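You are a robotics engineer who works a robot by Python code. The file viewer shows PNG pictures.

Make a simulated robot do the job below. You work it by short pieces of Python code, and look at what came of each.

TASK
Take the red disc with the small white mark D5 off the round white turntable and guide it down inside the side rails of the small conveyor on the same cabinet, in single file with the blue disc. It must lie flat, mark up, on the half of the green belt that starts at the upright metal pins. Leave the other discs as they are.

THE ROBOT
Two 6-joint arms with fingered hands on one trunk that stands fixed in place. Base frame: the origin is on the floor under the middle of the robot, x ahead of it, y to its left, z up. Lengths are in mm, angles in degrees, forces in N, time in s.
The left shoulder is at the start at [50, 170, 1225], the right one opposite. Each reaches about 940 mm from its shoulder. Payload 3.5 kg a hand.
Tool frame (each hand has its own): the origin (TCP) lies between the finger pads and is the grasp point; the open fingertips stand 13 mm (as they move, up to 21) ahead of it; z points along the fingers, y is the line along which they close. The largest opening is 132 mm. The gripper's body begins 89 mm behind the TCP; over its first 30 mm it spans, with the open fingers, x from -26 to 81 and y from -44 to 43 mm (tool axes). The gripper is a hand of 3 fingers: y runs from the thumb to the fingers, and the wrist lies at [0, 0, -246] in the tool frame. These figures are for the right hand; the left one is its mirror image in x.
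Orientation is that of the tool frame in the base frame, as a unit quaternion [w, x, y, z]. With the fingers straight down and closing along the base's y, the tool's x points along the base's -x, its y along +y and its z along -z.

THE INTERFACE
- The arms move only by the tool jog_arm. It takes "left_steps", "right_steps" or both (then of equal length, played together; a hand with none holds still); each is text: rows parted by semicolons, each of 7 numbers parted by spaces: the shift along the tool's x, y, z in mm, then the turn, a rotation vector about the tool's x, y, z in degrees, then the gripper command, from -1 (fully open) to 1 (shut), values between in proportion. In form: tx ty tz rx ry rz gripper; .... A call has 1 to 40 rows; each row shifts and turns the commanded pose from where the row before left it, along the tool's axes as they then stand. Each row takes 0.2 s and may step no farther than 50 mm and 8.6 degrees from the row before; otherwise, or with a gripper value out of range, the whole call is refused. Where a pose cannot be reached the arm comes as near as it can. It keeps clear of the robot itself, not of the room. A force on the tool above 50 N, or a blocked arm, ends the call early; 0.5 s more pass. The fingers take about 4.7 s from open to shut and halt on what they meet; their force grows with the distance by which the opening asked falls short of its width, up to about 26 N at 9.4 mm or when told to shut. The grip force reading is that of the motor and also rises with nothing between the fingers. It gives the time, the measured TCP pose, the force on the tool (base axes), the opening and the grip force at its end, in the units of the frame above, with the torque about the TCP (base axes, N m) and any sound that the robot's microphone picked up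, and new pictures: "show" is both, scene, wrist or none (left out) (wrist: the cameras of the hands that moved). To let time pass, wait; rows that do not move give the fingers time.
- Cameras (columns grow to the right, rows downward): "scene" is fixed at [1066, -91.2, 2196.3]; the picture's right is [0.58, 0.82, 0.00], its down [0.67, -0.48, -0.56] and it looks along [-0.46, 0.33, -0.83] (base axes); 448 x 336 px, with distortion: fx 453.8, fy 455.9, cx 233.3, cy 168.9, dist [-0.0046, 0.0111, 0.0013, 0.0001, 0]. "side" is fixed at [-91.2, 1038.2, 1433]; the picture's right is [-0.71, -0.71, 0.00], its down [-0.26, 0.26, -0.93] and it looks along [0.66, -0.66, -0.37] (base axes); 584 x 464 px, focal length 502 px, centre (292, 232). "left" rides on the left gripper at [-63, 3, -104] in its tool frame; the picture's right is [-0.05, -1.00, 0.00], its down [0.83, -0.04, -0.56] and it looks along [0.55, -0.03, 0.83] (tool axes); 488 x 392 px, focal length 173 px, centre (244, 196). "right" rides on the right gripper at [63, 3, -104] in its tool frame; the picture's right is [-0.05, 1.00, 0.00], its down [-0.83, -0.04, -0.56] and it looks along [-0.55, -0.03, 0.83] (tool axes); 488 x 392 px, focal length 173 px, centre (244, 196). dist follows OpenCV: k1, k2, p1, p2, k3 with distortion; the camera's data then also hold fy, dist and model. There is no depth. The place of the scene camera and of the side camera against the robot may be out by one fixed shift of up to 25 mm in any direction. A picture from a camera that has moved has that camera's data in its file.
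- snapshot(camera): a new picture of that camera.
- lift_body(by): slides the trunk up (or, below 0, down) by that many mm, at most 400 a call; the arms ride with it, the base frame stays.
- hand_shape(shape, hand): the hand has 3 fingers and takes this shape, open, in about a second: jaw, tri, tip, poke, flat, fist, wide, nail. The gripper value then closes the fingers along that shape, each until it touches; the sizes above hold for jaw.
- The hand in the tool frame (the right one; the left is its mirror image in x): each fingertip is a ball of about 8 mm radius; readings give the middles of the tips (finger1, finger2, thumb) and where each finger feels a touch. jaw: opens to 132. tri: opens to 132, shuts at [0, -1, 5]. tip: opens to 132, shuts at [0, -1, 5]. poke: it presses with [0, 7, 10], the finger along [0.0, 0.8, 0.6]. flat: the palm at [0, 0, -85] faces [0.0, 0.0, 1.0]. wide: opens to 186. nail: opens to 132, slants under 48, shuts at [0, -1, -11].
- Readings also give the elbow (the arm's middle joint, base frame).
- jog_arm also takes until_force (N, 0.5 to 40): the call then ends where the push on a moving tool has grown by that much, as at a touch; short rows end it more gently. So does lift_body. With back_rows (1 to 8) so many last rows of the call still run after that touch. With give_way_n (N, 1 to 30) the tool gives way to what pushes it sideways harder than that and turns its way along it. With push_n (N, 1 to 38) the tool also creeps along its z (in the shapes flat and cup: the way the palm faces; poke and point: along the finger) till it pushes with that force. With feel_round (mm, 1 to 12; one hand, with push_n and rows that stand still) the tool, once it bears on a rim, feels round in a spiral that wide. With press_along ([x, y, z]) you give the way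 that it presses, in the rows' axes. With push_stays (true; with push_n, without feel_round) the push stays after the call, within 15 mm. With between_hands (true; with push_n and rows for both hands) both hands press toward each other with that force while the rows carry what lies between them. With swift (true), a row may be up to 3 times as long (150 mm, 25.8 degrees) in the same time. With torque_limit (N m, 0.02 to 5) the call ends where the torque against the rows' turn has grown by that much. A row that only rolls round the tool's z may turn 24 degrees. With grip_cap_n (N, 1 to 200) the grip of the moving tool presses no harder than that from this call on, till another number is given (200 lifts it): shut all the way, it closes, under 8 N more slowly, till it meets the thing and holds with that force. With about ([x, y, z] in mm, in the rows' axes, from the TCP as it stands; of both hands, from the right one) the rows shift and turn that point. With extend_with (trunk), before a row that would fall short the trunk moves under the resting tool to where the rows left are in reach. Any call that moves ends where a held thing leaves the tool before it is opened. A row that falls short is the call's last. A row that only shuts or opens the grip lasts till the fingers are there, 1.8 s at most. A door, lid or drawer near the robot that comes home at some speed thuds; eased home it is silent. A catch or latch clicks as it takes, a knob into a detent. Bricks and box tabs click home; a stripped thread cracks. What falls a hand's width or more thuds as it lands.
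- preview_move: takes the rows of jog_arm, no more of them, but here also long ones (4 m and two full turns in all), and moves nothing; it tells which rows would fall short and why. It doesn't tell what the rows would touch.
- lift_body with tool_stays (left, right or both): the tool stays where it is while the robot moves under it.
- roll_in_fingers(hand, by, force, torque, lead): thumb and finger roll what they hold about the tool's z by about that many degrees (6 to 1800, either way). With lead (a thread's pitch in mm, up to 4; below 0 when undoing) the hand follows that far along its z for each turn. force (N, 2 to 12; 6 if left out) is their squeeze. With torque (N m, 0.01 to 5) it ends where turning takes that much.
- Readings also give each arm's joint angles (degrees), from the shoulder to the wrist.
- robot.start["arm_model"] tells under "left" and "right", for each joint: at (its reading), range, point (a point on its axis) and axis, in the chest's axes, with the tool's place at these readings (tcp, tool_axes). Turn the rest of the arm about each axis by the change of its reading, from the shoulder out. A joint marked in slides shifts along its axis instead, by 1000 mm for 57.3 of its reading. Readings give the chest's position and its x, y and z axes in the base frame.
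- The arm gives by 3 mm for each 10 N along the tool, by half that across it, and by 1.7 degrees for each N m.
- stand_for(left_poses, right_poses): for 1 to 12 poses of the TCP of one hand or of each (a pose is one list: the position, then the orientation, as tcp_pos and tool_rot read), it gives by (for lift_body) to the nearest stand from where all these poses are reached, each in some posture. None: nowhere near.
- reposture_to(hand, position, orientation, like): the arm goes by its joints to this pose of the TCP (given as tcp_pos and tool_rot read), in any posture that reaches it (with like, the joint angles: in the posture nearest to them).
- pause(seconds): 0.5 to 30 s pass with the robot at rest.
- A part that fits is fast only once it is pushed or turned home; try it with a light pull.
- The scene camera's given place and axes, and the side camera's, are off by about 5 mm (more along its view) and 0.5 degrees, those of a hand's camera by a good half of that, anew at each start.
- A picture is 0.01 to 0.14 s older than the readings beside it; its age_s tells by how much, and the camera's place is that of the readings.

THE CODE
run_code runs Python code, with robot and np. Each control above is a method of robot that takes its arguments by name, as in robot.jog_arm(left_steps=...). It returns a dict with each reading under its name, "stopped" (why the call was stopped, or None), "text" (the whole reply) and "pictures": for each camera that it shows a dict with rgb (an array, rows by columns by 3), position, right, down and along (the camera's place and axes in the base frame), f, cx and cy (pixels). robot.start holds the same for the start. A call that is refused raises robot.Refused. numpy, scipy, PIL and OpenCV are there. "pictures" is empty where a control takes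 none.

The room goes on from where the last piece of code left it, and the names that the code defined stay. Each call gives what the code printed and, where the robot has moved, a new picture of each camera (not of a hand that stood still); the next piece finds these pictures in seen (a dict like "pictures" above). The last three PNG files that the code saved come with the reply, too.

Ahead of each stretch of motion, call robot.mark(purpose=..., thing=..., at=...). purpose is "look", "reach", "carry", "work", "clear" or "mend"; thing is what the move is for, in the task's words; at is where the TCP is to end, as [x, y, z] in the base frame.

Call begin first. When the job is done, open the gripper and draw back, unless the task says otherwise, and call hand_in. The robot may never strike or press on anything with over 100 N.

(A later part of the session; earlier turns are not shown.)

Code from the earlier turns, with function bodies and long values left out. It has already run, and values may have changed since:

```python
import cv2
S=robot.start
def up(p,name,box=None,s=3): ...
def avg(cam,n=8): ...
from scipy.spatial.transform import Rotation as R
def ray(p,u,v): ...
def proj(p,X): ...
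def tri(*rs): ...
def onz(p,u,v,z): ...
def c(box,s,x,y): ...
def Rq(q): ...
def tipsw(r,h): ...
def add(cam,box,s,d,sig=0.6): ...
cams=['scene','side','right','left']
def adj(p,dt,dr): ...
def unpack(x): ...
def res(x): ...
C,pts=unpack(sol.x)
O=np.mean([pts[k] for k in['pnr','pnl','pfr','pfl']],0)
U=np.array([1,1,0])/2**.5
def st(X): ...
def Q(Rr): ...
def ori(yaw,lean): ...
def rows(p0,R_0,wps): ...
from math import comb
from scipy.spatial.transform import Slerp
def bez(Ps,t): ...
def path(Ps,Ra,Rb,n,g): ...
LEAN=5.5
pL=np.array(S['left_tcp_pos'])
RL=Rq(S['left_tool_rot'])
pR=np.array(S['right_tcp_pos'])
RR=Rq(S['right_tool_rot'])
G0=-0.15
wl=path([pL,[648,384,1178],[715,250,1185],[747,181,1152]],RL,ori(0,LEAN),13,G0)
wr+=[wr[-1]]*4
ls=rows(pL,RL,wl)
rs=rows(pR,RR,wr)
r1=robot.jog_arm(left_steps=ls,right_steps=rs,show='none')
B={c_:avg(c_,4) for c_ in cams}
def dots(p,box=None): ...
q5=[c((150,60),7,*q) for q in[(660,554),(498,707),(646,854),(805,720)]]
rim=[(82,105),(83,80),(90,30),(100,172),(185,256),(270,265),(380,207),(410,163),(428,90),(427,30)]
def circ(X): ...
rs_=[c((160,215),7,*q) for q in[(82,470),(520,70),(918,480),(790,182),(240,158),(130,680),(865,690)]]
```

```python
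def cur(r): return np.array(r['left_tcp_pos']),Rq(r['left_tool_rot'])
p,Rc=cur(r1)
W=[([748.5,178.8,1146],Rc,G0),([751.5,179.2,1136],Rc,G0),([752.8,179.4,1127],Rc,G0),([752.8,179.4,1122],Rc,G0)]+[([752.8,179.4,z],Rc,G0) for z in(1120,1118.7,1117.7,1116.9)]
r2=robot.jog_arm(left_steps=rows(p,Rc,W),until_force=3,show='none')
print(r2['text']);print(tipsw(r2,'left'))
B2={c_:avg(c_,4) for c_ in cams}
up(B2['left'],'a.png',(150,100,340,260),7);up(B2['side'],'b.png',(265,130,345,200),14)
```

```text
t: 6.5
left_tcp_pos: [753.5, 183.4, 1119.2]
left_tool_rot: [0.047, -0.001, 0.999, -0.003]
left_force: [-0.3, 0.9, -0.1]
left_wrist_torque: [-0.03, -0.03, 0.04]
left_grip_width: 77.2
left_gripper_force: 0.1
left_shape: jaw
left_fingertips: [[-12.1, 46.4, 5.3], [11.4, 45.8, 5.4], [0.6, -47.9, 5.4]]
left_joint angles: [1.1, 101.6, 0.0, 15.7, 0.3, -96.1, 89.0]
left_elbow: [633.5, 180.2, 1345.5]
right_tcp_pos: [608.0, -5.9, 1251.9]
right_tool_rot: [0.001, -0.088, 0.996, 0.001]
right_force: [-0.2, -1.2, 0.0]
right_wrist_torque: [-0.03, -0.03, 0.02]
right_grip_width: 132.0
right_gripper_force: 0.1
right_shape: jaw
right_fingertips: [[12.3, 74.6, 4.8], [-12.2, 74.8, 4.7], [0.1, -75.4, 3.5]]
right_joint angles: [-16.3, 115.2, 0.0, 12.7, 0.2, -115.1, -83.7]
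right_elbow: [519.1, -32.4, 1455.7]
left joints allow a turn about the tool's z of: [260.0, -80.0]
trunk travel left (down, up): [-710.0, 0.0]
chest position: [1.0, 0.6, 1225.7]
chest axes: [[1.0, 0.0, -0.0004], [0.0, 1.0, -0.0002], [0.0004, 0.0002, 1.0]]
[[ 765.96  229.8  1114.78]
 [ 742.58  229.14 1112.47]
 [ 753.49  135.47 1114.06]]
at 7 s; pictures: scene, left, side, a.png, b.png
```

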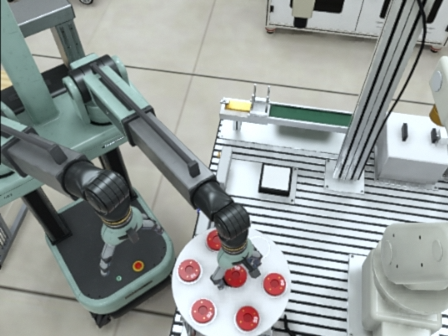

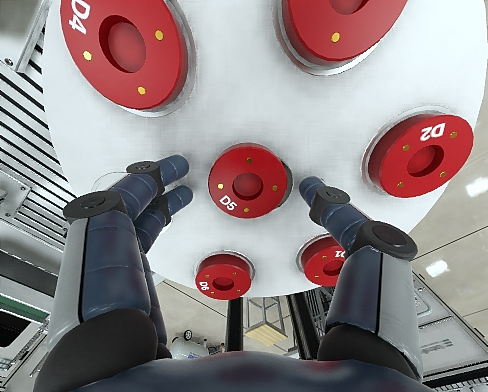

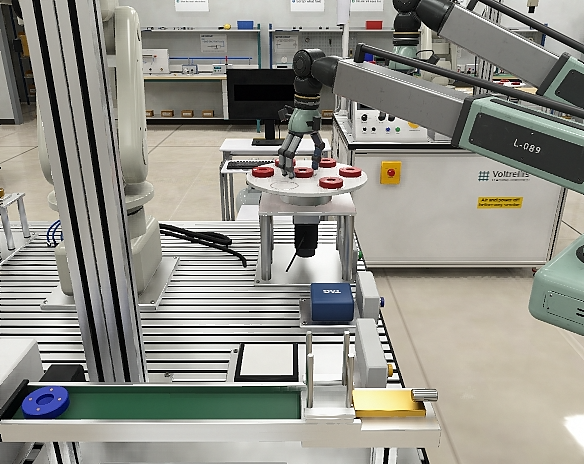

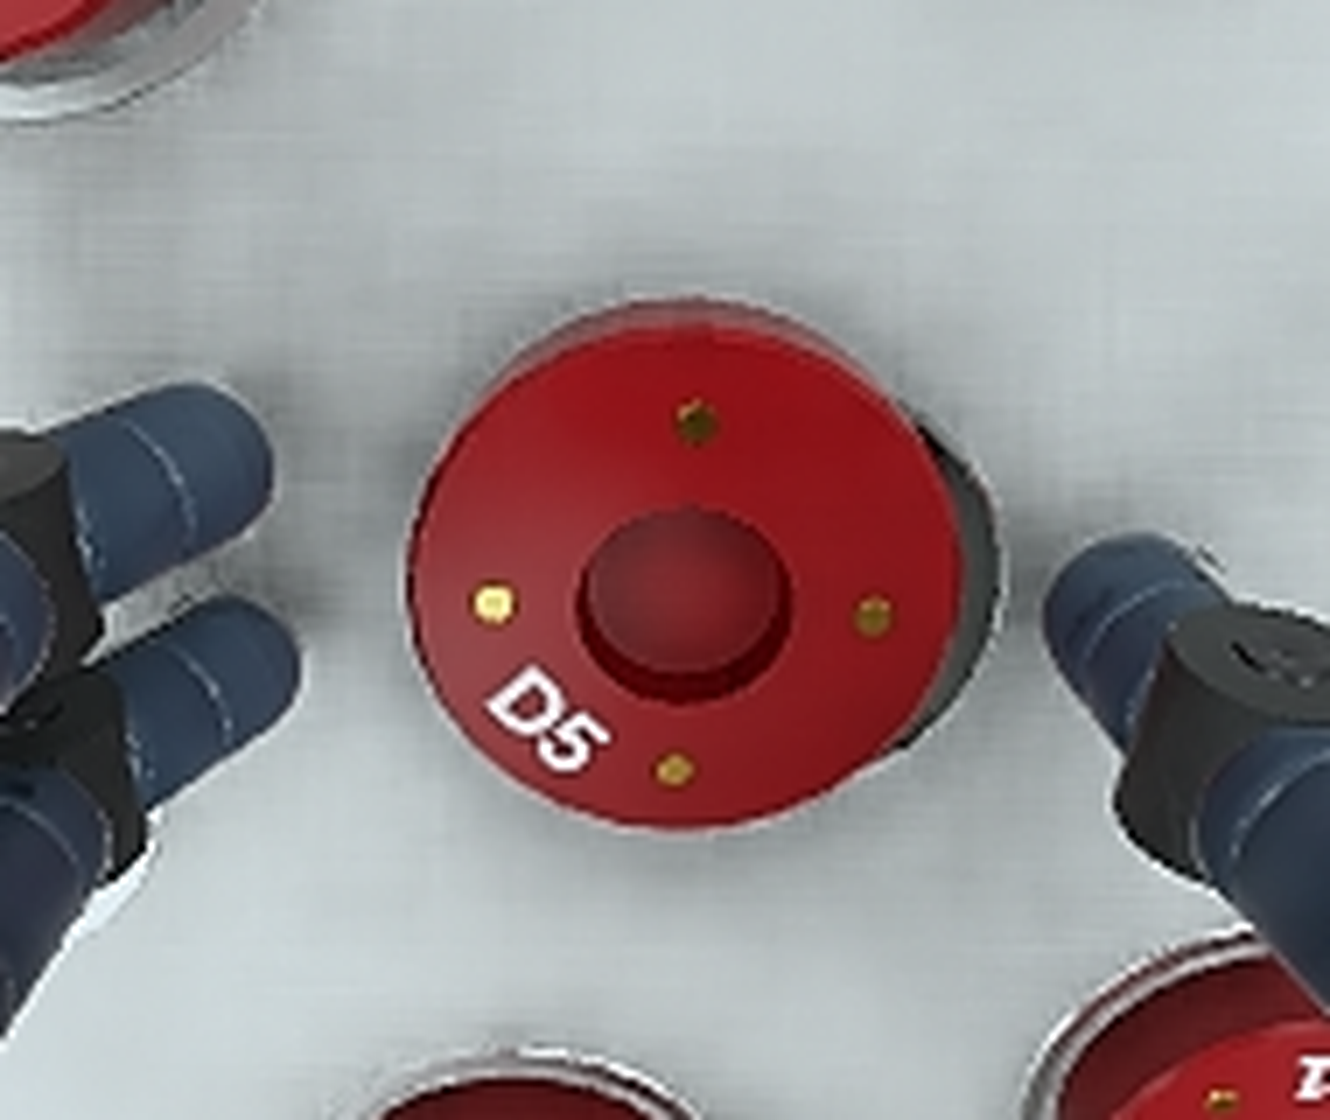

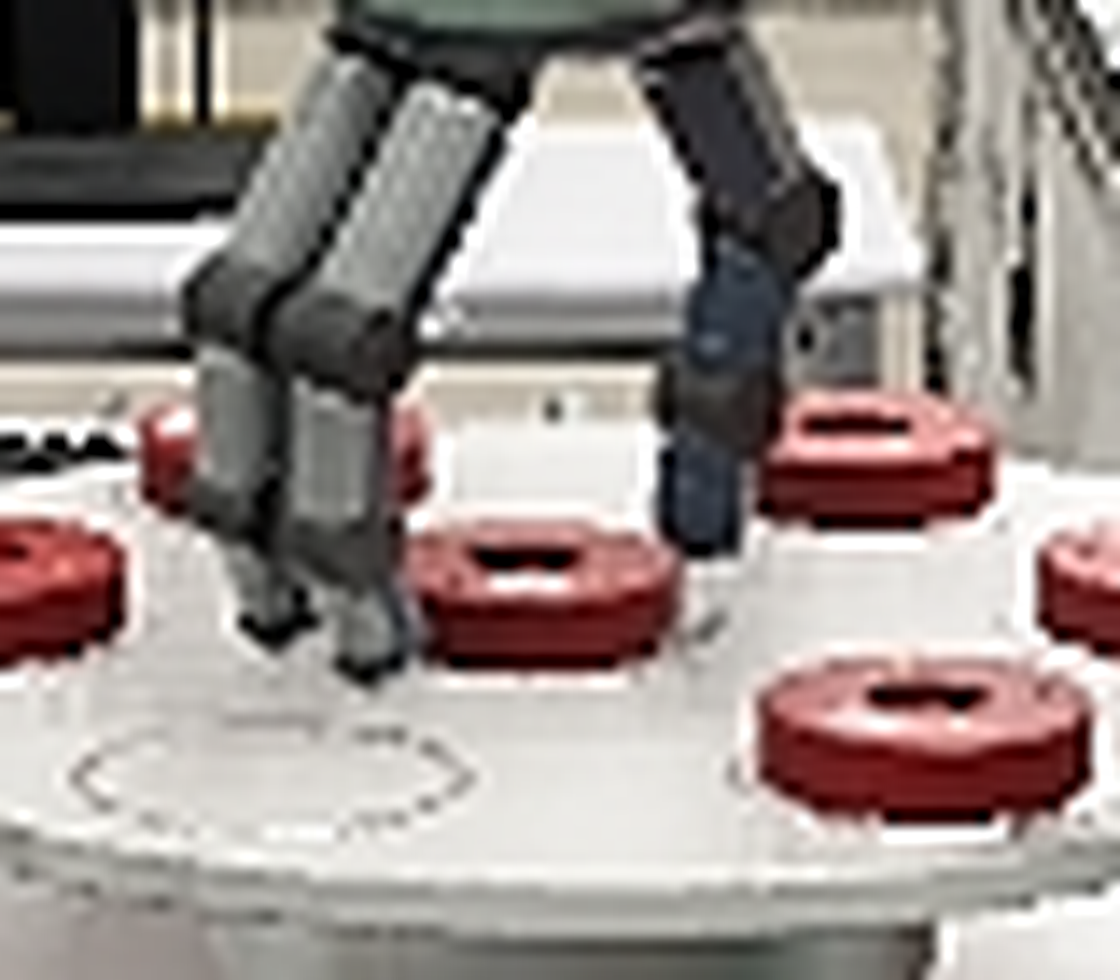

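```python
q5b=[c((150,100),7,*q) for q in[(696,422),(494,604),(675,770),(872,616)]]
for z in[1115.5,1118.2]:
    X=np.array([onz(B2['left'],*q,z) for q in q5b]);print(z,X.mean(0),np.linalg.norm(X[0]-X[2]),np.linalg.norm(X[1]-X[3]))
for d,a in dots(B2['left'],(40,0,480,300)): print(d,a,onz(B2['left'],*d,1115.5))
print((proj(C['side'],tipsw(r2,'left'))-[265,130])*14,(proj(C['side'],tipsw(r2,'left')-[0,0,8])-[265,130])*14)
print((proj(C['side'],tipsw(r1,'left')-[0,0,8])-[255,110])*10)
```

```text
1115.5 [ 755.05  180.22 1115.5 ] 38.802061800888836 38.30469945058962
1118.2 [ 756.35  180.35 1118.2 ] 37.80211634287156 37.40481252459368
[159.2   35.22] 61 [ 834.   228.3 1115.5]
[335.76  37.29] 62 [ 838.1  142.4 1115.5]
[89.22 56.44] 18 [ 823.8  264.9 1115.5]
[141.59  90.55] 44 [ 810.3  241.9 1115.5]
[453.91 135.  ] 22 [ 797.    55.2 1115.5]
[406.15 147.6 ] 20 [ 788.    81.  1115.5]
[248. 159.] 2 [ 775.3  181.4 1115.5]
[442.68 174.5 ] 11 [ 771.5   46.4 1115.5]
[400.88 185.  ] 8 [ 762.2   71.6 1115.5]
[220.62 186.19] 16 [ 754.8  199.4 1115.5]
[274.9 187.9] 15 [ 755.4  160.8 1115.5]
[246.5 210. ] 16 [ 735.7  179.9 1115.5]
[207. 276.] 4 [ 657.9  213.5 1115.5]
[[271.72 597.36]
 [370.38 635.24]
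 [694.43 516.94]] [[271.94 642.32]
 [370.36 680.63]
 [693.65 560.17]]
[[329.82 523.82]
 [401.38 549.92]
 [632.92 470.3 ]]
at 7 s; pictures: none, as the robot has not moved
```

```python
p,Rc=cur(r2)
W=[(p+d,Rc,G0) for d in np.array([[-.2,-2,-1],[-.4,-3.5,-1.8],[-.5,-4.5,-2.4],[-.5,-4.5,-2.9]])]
r3=robot.jog_arm(left_steps=rows(p,Rc,W),until_force=3,show='none')
def brief(r): print('\n'.join(l for l in r['text'].split('\n') if not l.startswith(('right','chest','trunk'))),'\nstopped',r['stopped'])
brief(r3);print(tipsw(r3,'left'))
```

```text
t: 7.7
left_tcp_pos: [751.9, 177.5, 1117.1]
left_tool_rot: [0.047, 0.0, 0.999, -0.002]
left_force: [0.6, -0.5, 2.2]
left_wrist_torque: [0.12, 0.02, 0.0]
left_grip_width: 77.3
left_gripper_force: 0.0
left_shape: jaw
left_fingertips: [[-12.1, 46.4, 5.3], [11.4, 45.8, 5.4], [0.6, -47.9, 5.4]]
left_touch: [-, [16.2, 47.4, 13.6], -]
left_joint angles: [0.7, 101.4, 0.0, 15.6, 0.1, -96.0, 89.4]
left_elbow: [632.9, 176.6, 1343.7]
left joints allow a turn about the tool's z of: [260.0, -80.0] 
stopped None
[[ 764.45  223.88 1112.77]
 [ 741.07  223.28 1110.47]
 [ 751.8   129.58 1111.86]]
at 8 s; pictures: scene, left, side
```

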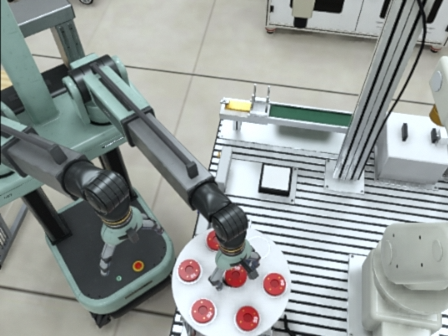

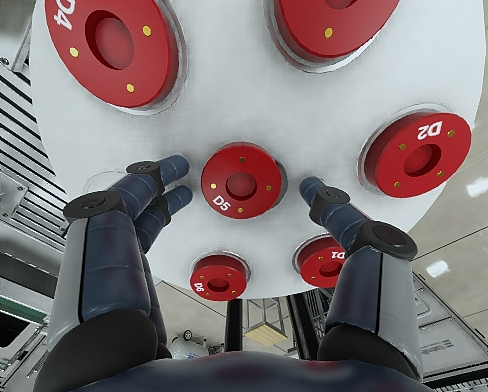

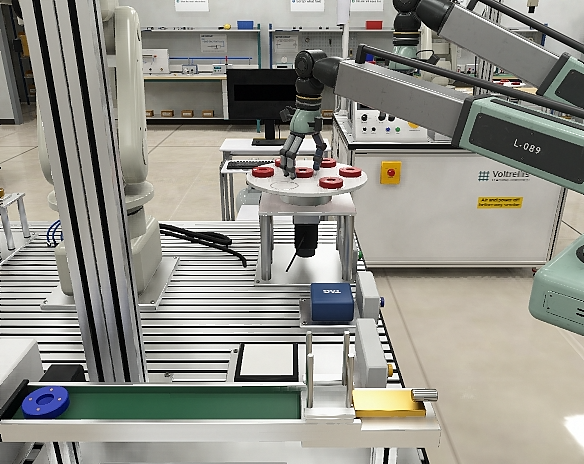

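```python
r4=robot.jog_arm(left_steps='0 0.5 -0.3 0 0 0 1; 0 0 0 0 0 0 1',grip_cap_n=10,show='none')
brief(r4);print(tipsw(r4,'left'))
B4={c_:avg(c_,3) for c_ in['left','side']}
up(B4['left'],'a.png',(150,100,340,260),7);up(B4['side'],'b.png',(265,130,345,200),14)
```

```text
t: 9.7
left_tcp_pos: [752.2, 178.9, 1115.6]
left_tool_rot: [0.047, -0.001, 0.999, -0.003]
left_force: [0.5, 0.3, 0.4]
left_wrist_torque: [0.04, 0.02, 0.03]
left_grip_width: 48.8
left_gripper_force: 9.9
left_shape: jaw
left_fingertips: [[-12.1, 31.9, 5.6], [11.8, 30.9, 4.7], [0.3, -33.5, 3.7]]
left_touch: [[-10.5, 25.7, 4.5], [11.4, 26.9, 5.4], [1.0, -28.2, 3.7]]
left_joint angles: [0.7, 101.4, 0.0, 15.7, 0.2, -96.0, 89.4]
left_elbow: [630.7, 177.4, 1338.5]
left joints allow a turn about the tool's z of: [260.0, -80.0] 
stopped None
[[ 764.72  210.79 1110.97]
 [ 740.84  209.74 1109.62]
 [ 752.31  145.38 1112.09]]
at 10 s; pictures: scene, left, side, a.png, b.png
```

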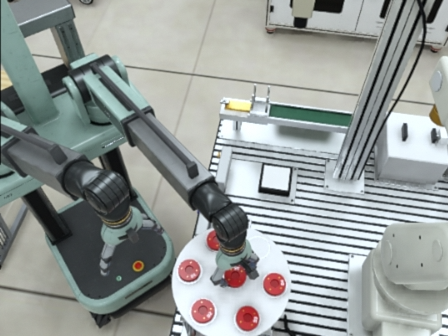

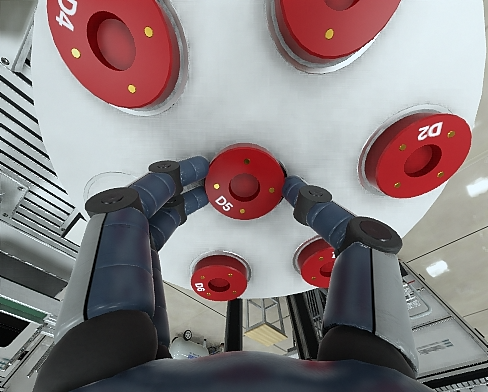

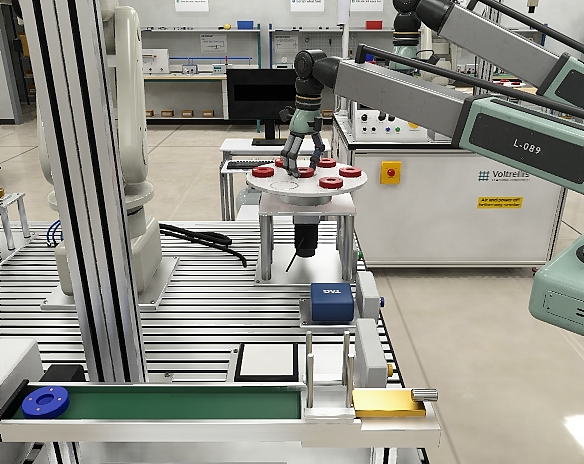

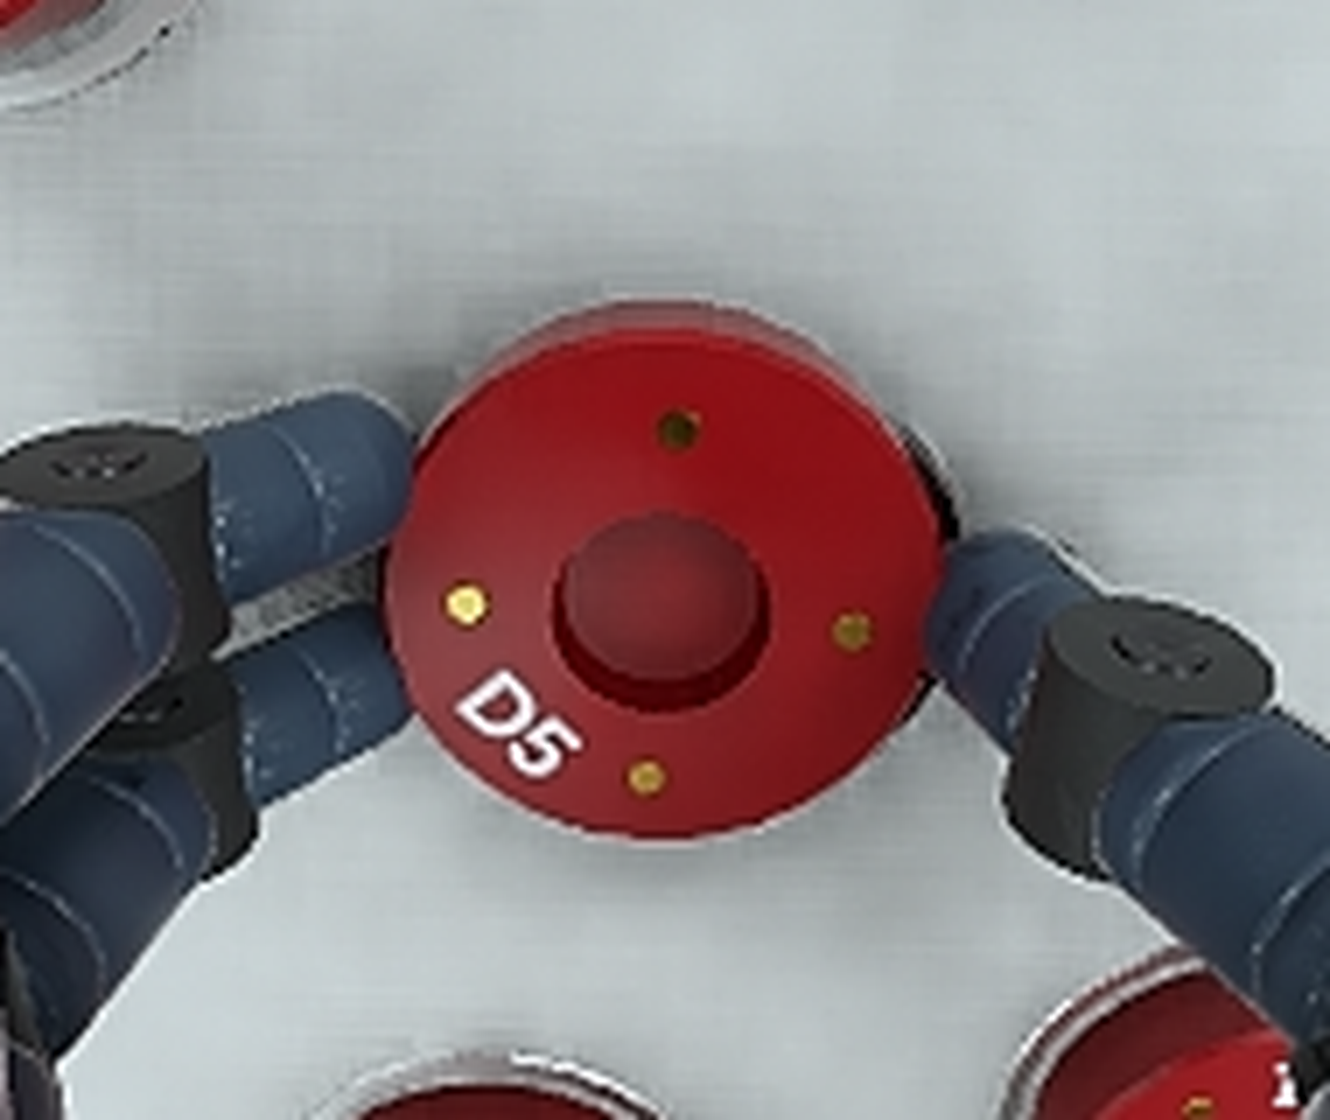

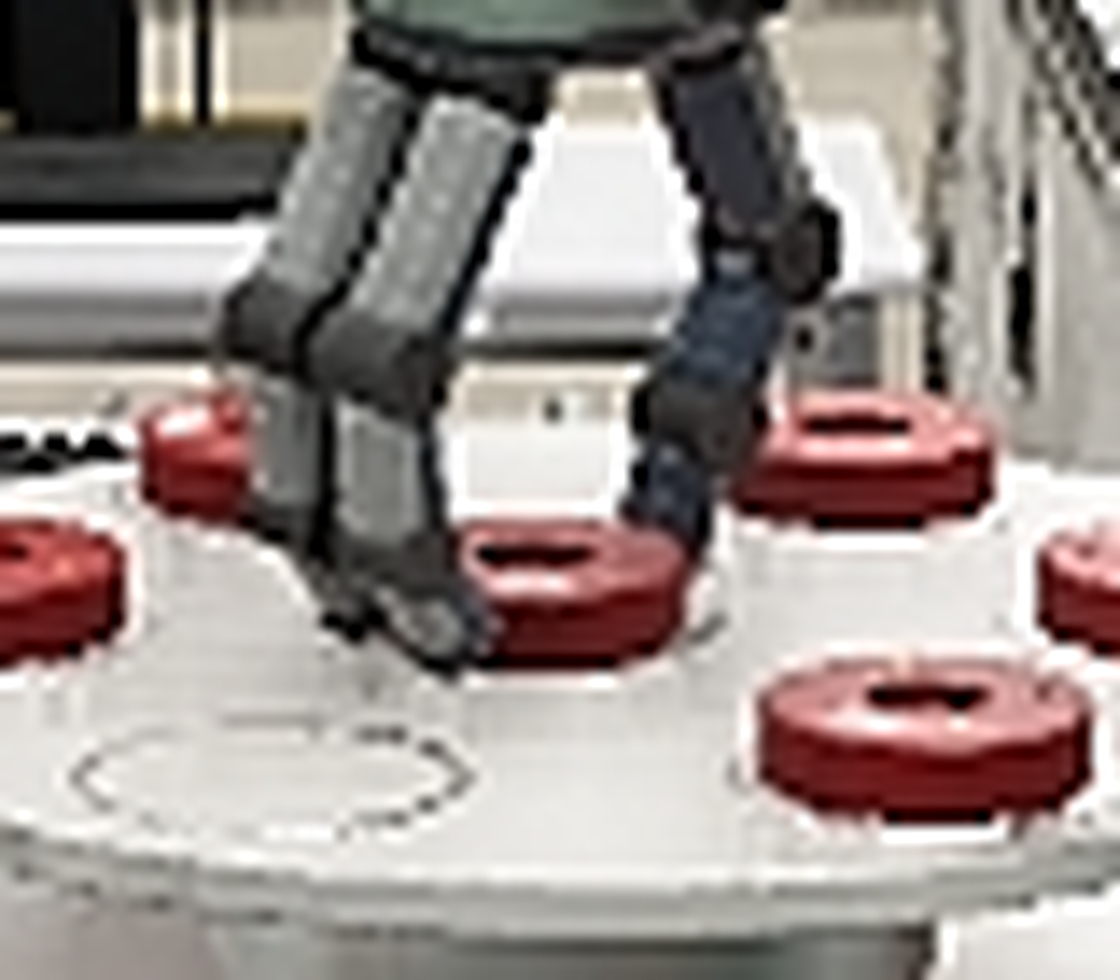

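```python
T=O+140*U
robot.mark(purpose='carry',thing='red disc D5',at=[float(T[0]),float(T[1]),982])
p,Rc=cur(r4)
W=[(p+d,Rc,1) for d in np.array([[0,0,3],[-.3,0,9],[-1.2,0.3,17],[-3,1.5,25],[-5,4,31]])]
r5=robot.jog_arm(left_steps=rows(p,Rc,W),show='none')
brief(r5)
B5={c_:avg(c_,3) for c_ in['left','side']}
up(B5['left'],'a.png',(150,100,340,260),7);up(B5['side'],'b.png',(265,130,345,200),14)
p,Rc=cur(r5)
wl=path([p,[715,290,1165],[440,640,1135],[T[0]+4,T[1]-4,1085],[T[0],T[1],1015]],Rc,ori(-45,5.4),24,1)
for w in wl: print(w[0],st(w[0]))
print(robot.preview_move(left_steps=rows(p,Rc,wl+[([T[0],T[1],980],wl[-1][1],1)]))['text'])
```

```text
t: 11.5
left_tcp_pos: [747.3, 182.8, 1145.4]
left_tool_rot: [0.047, -0.001, 0.999, -0.003]
left_force: [0.3, 0.1, 0.4]
left_wrist_torque: [0.01, 0.02, 0.02]
left_grip_width: 49.0
left_gripper_force: 9.8
left_shape: jaw
left_fingertips: [[-12.1, 31.9, 5.6], [11.8, 30.9, 4.7], [0.3, -33.5, 3.7]]
left_touch: [[-10.1, 26.2, 4.9], [11.1, 25.8, 5.3], [0.3, -27.3, 3.8]]
left_joint angles: [1.2, 103.9, 0.0, 15.7, 0.3, -98.5, 89.0]
left_elbow: [628.7, 181.1, 1370.5]
left joints allow a turn about the tool's z of: [260.0, -80.0] 
stopped None
[ 743.99  192.36 1146.91] [  21.6 -659.2 1146.9]
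[ 737.97  206.44 1148.48] [  27.3 -645.  1148.5]
[ 729.08  224.39 1149.77] [  33.7 -626.  1149.8]
[ 717.39  245.68 1150.59] [  40.5 -602.7 1150.6]
[ 703.12  269.83 1150.86] [  47.5 -575.5 1150.9]
[ 686.55  296.42 1150.53] [  54.6 -545.  1150.5]
[ 667.96  325.04 1149.57] [  61.7 -511.6 1149.6]
[ 647.66  355.33 1147.97] [  68.7 -475.9 1148. ]
[ 625.96  386.88 1145.72] [  75.7 -438.2 1145.7]
[ 603.17  419.35 1142.79] [  82.5 -399.1 1142.8]
[ 579.61  452.35 1139.18] [  89.2 -359.1 1139.2]
[ 555.59  485.51 1134.85] [  95.7 -318.7 1134.9]
[ 531.43  518.47 1129.79] [ 101.9 -278.3 1129.8]
[ 507.45  550.84 1123.94] [ 107.8 -238.5 1123.9]
[ 483.98  582.25 1117.28] [ 113.4 -199.7 1117.3]
[ 461.35  612.3  1109.71] [ 118.7 -162.4 1109.7]
[ 439.93  640.57 1101.16] [ 123.5 -127.3 1101.2]
[ 420.08  666.61 1091.5 ] [ 127.9  -94.8 1091.5]
[ 402.24  689.91 1080.55] [ 131.8  -65.7 1080.5]
[ 386.92  709.82 1068.11] [ 135.   -40.8 1068.1]
[ 374.81  725.48 1054.08] [ 137.5  -21.2 1054.1]
[ 366.7   735.88 1039.02] [ 139.1   -8.1 1039. ]
[ 362.75  740.85 1025.06] [ 139.9   -1.8 1025.1]
[ 361.58  742.21 1015.  ] [ 140.   -0. 1015.]
every row is in reach
left fingertips at the last pose, as now bent (base frame): [[395.0, 757.0, 980.0], [378.0, 774.0, 978.0], [340.0, 719.0, 979.0]]
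at 11 s; pictures: scene, left, side, a.png, b.png
```

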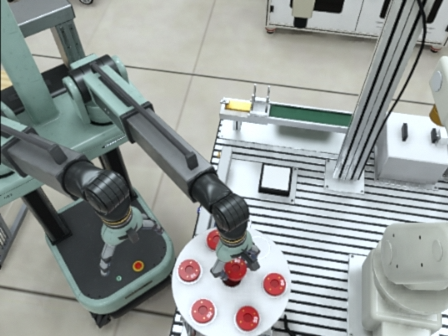

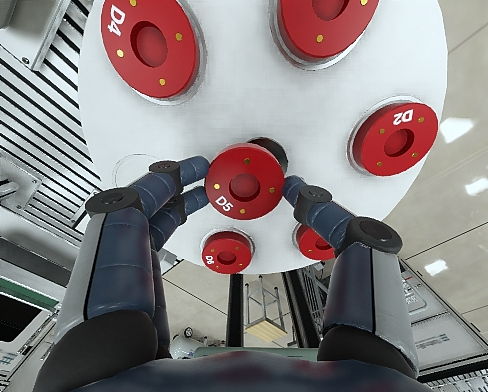

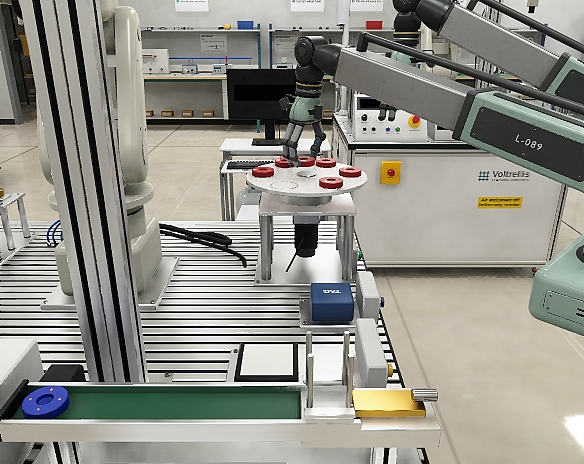

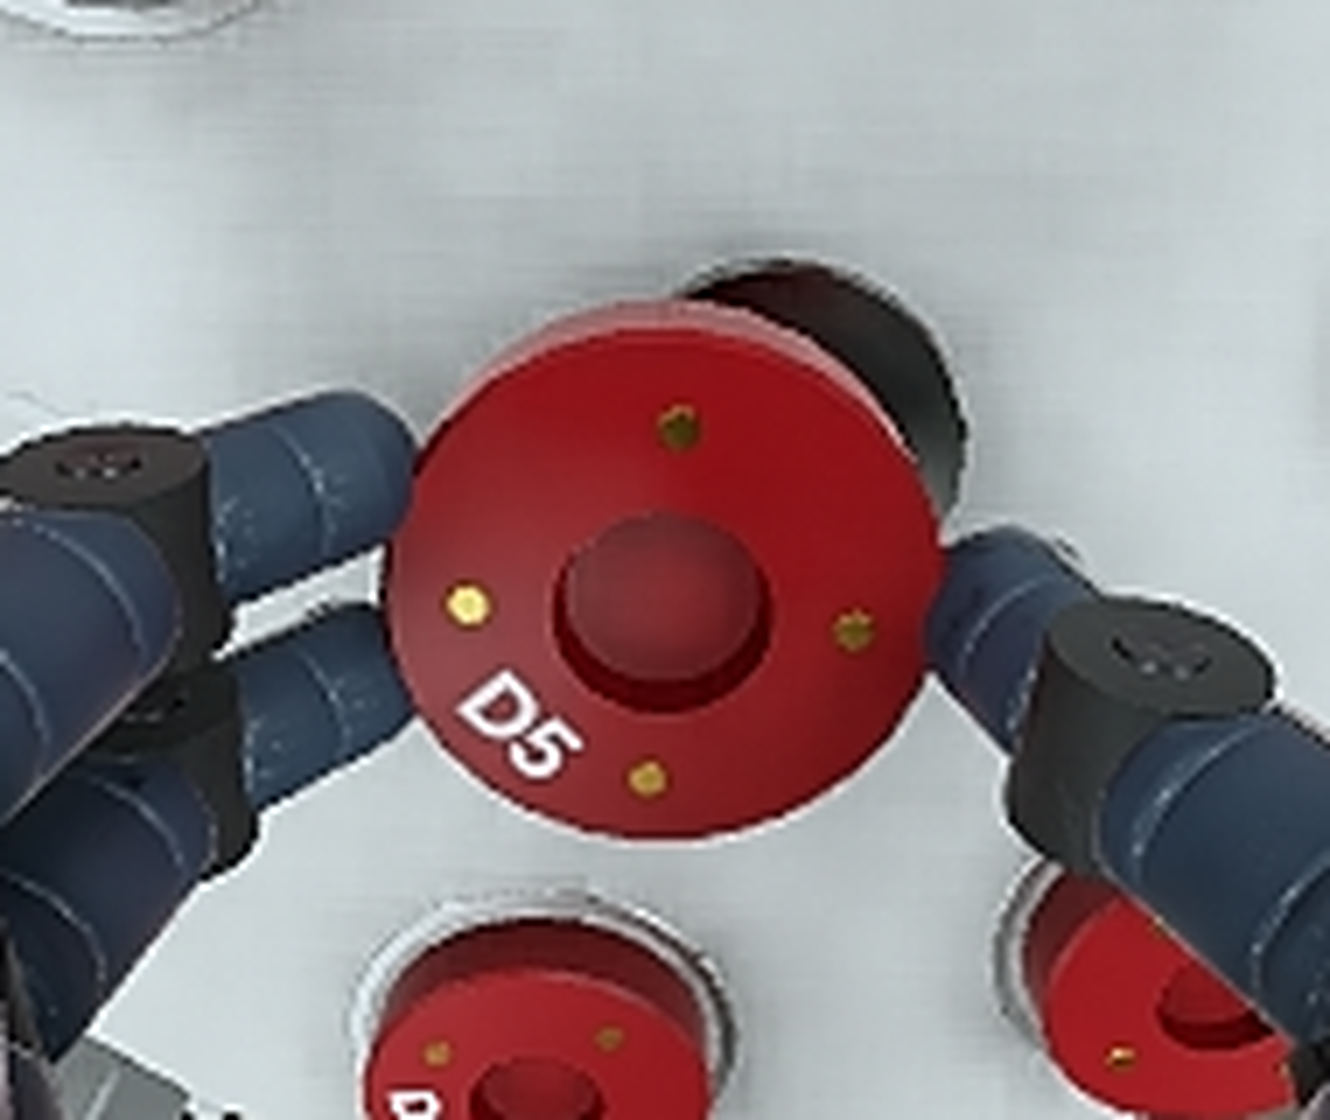

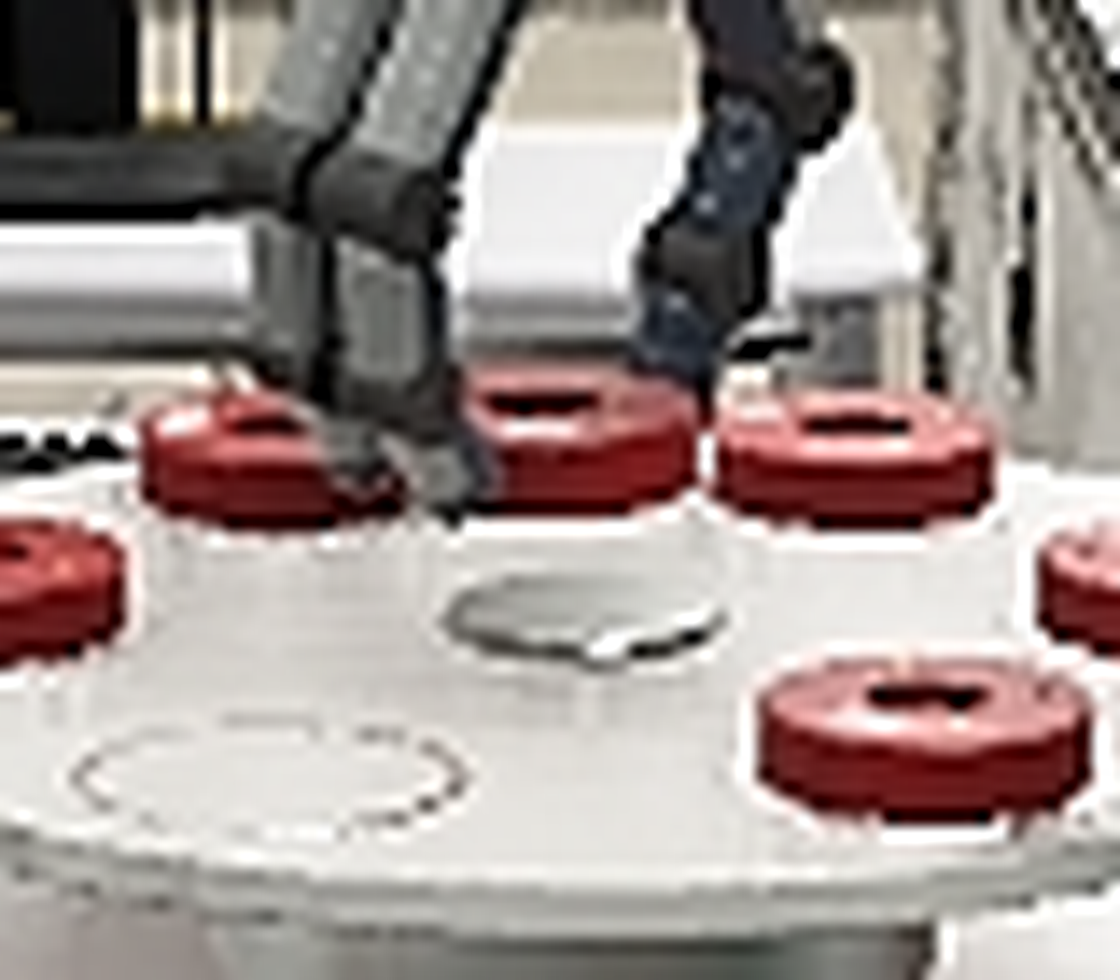

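```python
wl=path([p,[715,290,1165],[440,640,1135],[T[0]+4,T[1]-4,1085],[T[0],T[1],1010]],Rc,ori(-45,5.4),26,1)
r6=robot.jog_arm(left_steps=rows(p,Rc,wl),show='none')
brief(r6);print(st(cur(r6)[0]))
B6={c_:avg(c_,4) for c_ in['left','side','scene']}
up(B6['left'],'a.png',None,3);up(B6['side'],'b.png',(150,320,330,450),7)
```

```text
t: 16.1
left_tcp_pos: [396.7, 702.1, 1076.1]
left_tool_rot: [0.043, 0.34, 0.939, -0.016]
left_force: [0.8, 0.3, 0.2]
left_wrist_torque: [-0.02, -0.02, 0.0]
left_grip_width: 23.4
left_gripper_force: 0.0
left_shape: jaw
left_fingertips: [[-11.4, 19.1, 5.3], [12.9, 21.0, 4.9], [0.5, -20.3, 4.4]]
left_joint angles: [59.0, 98.7, 0.0, 12.8, 5.3, -99.4, -8.0]
left_elbow: [328.9, 628.0, 1308.3]
left joints allow a turn about the tool's z of: [160.0, -180.0]
heard: thud
stopped in row 22 (left hand): the held thing left the tool; the commanded pose is now the measured one 
stopped stopped in row 22 (left hand): the held thing left the tool; the commanded pose is now the measured one
[ 136.5  -53.2 1076.1]
at 16 s; pictures: scene, left, side, a.png, b.png
```

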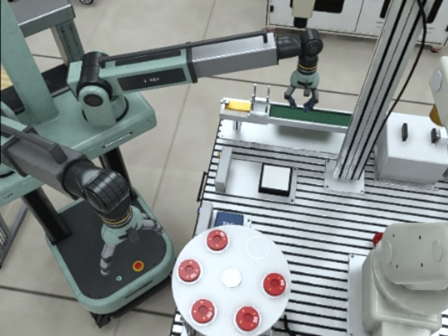

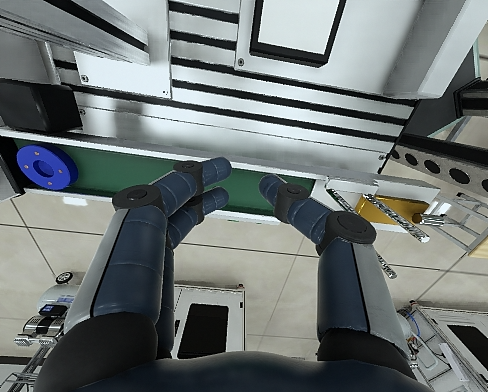

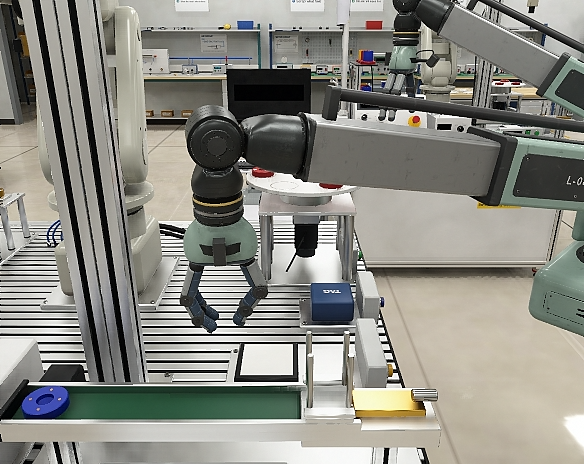

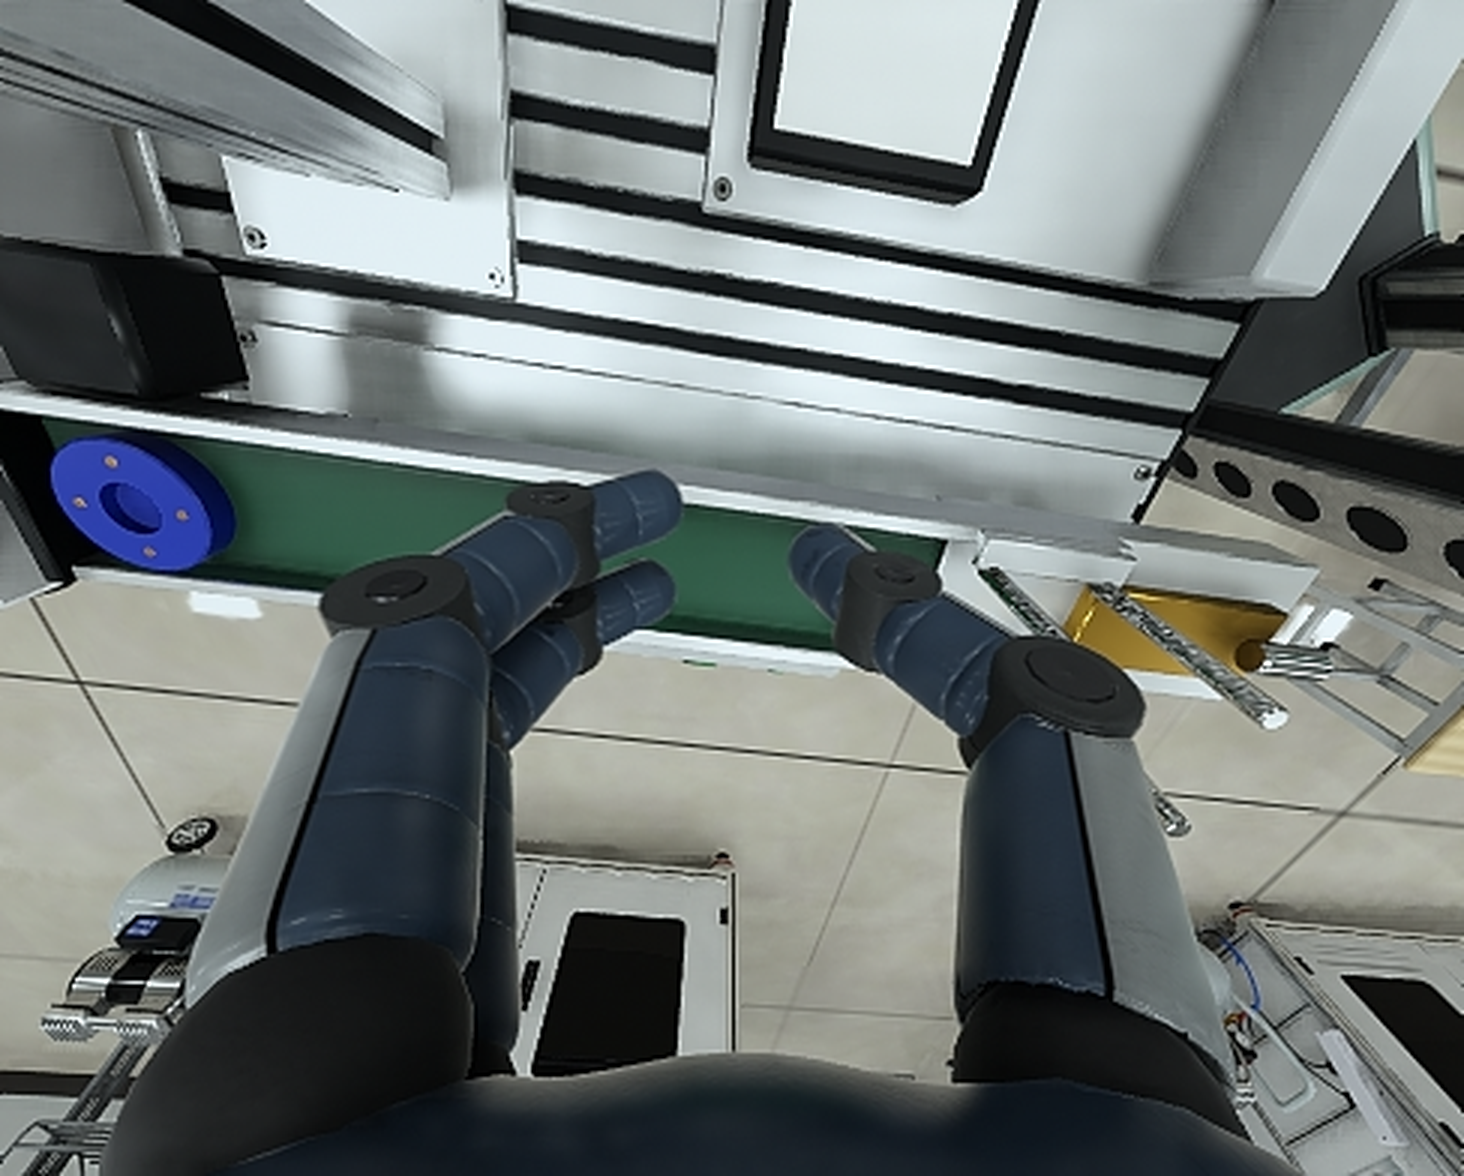

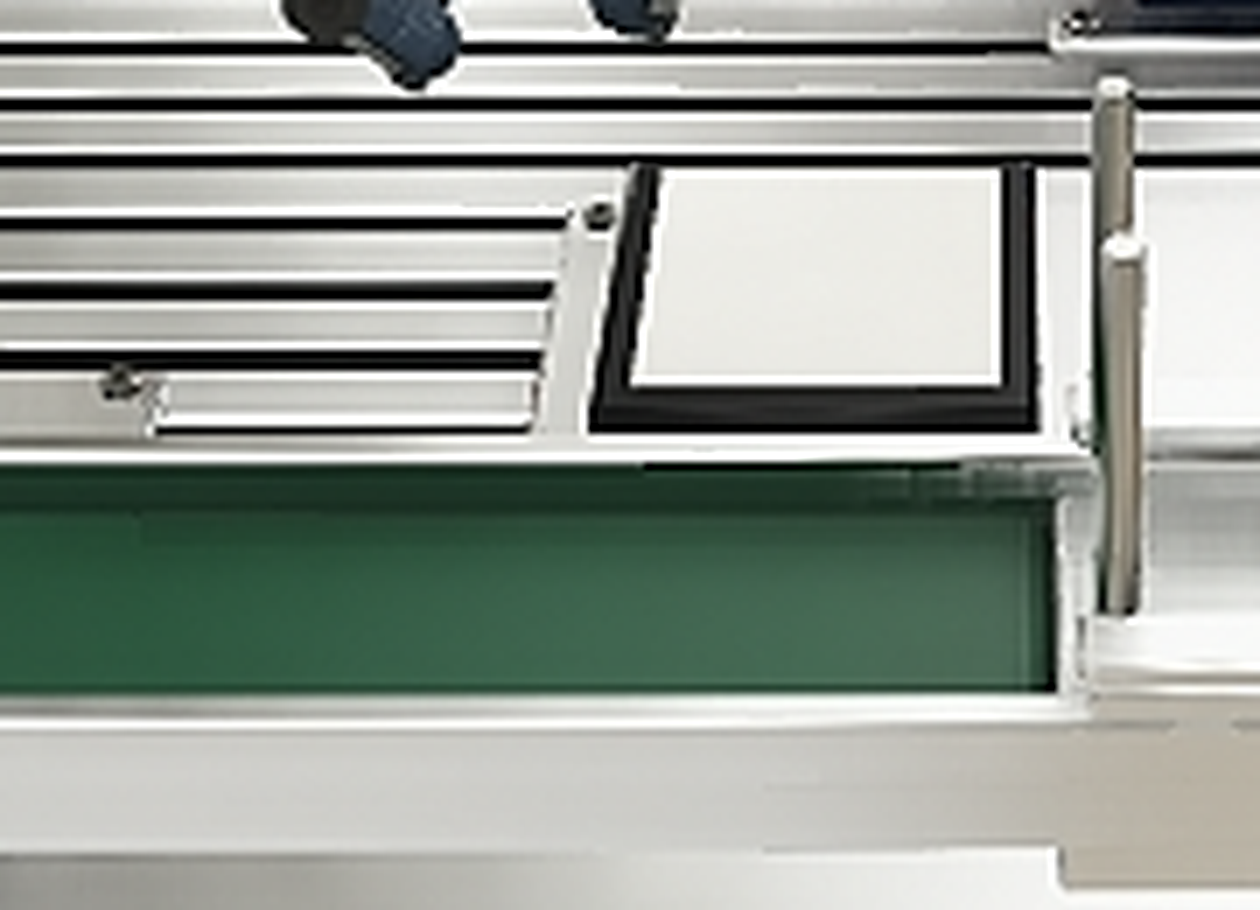

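```python
B7={c_:avg(c_,4) for c_ in cams}
up(B7['scene'],'a.png',(320,180,448,290),10);up(B7['side'],'b.png',(0,240,200,400),6);up(B6['scene'],'c.png',(320,180,448,290),6)
print(onz(C['scene'],378,238,870))
```

```text
[844.4 683.2 870. ]
at 17 s; pictures: a.png, b.png, c.png
```

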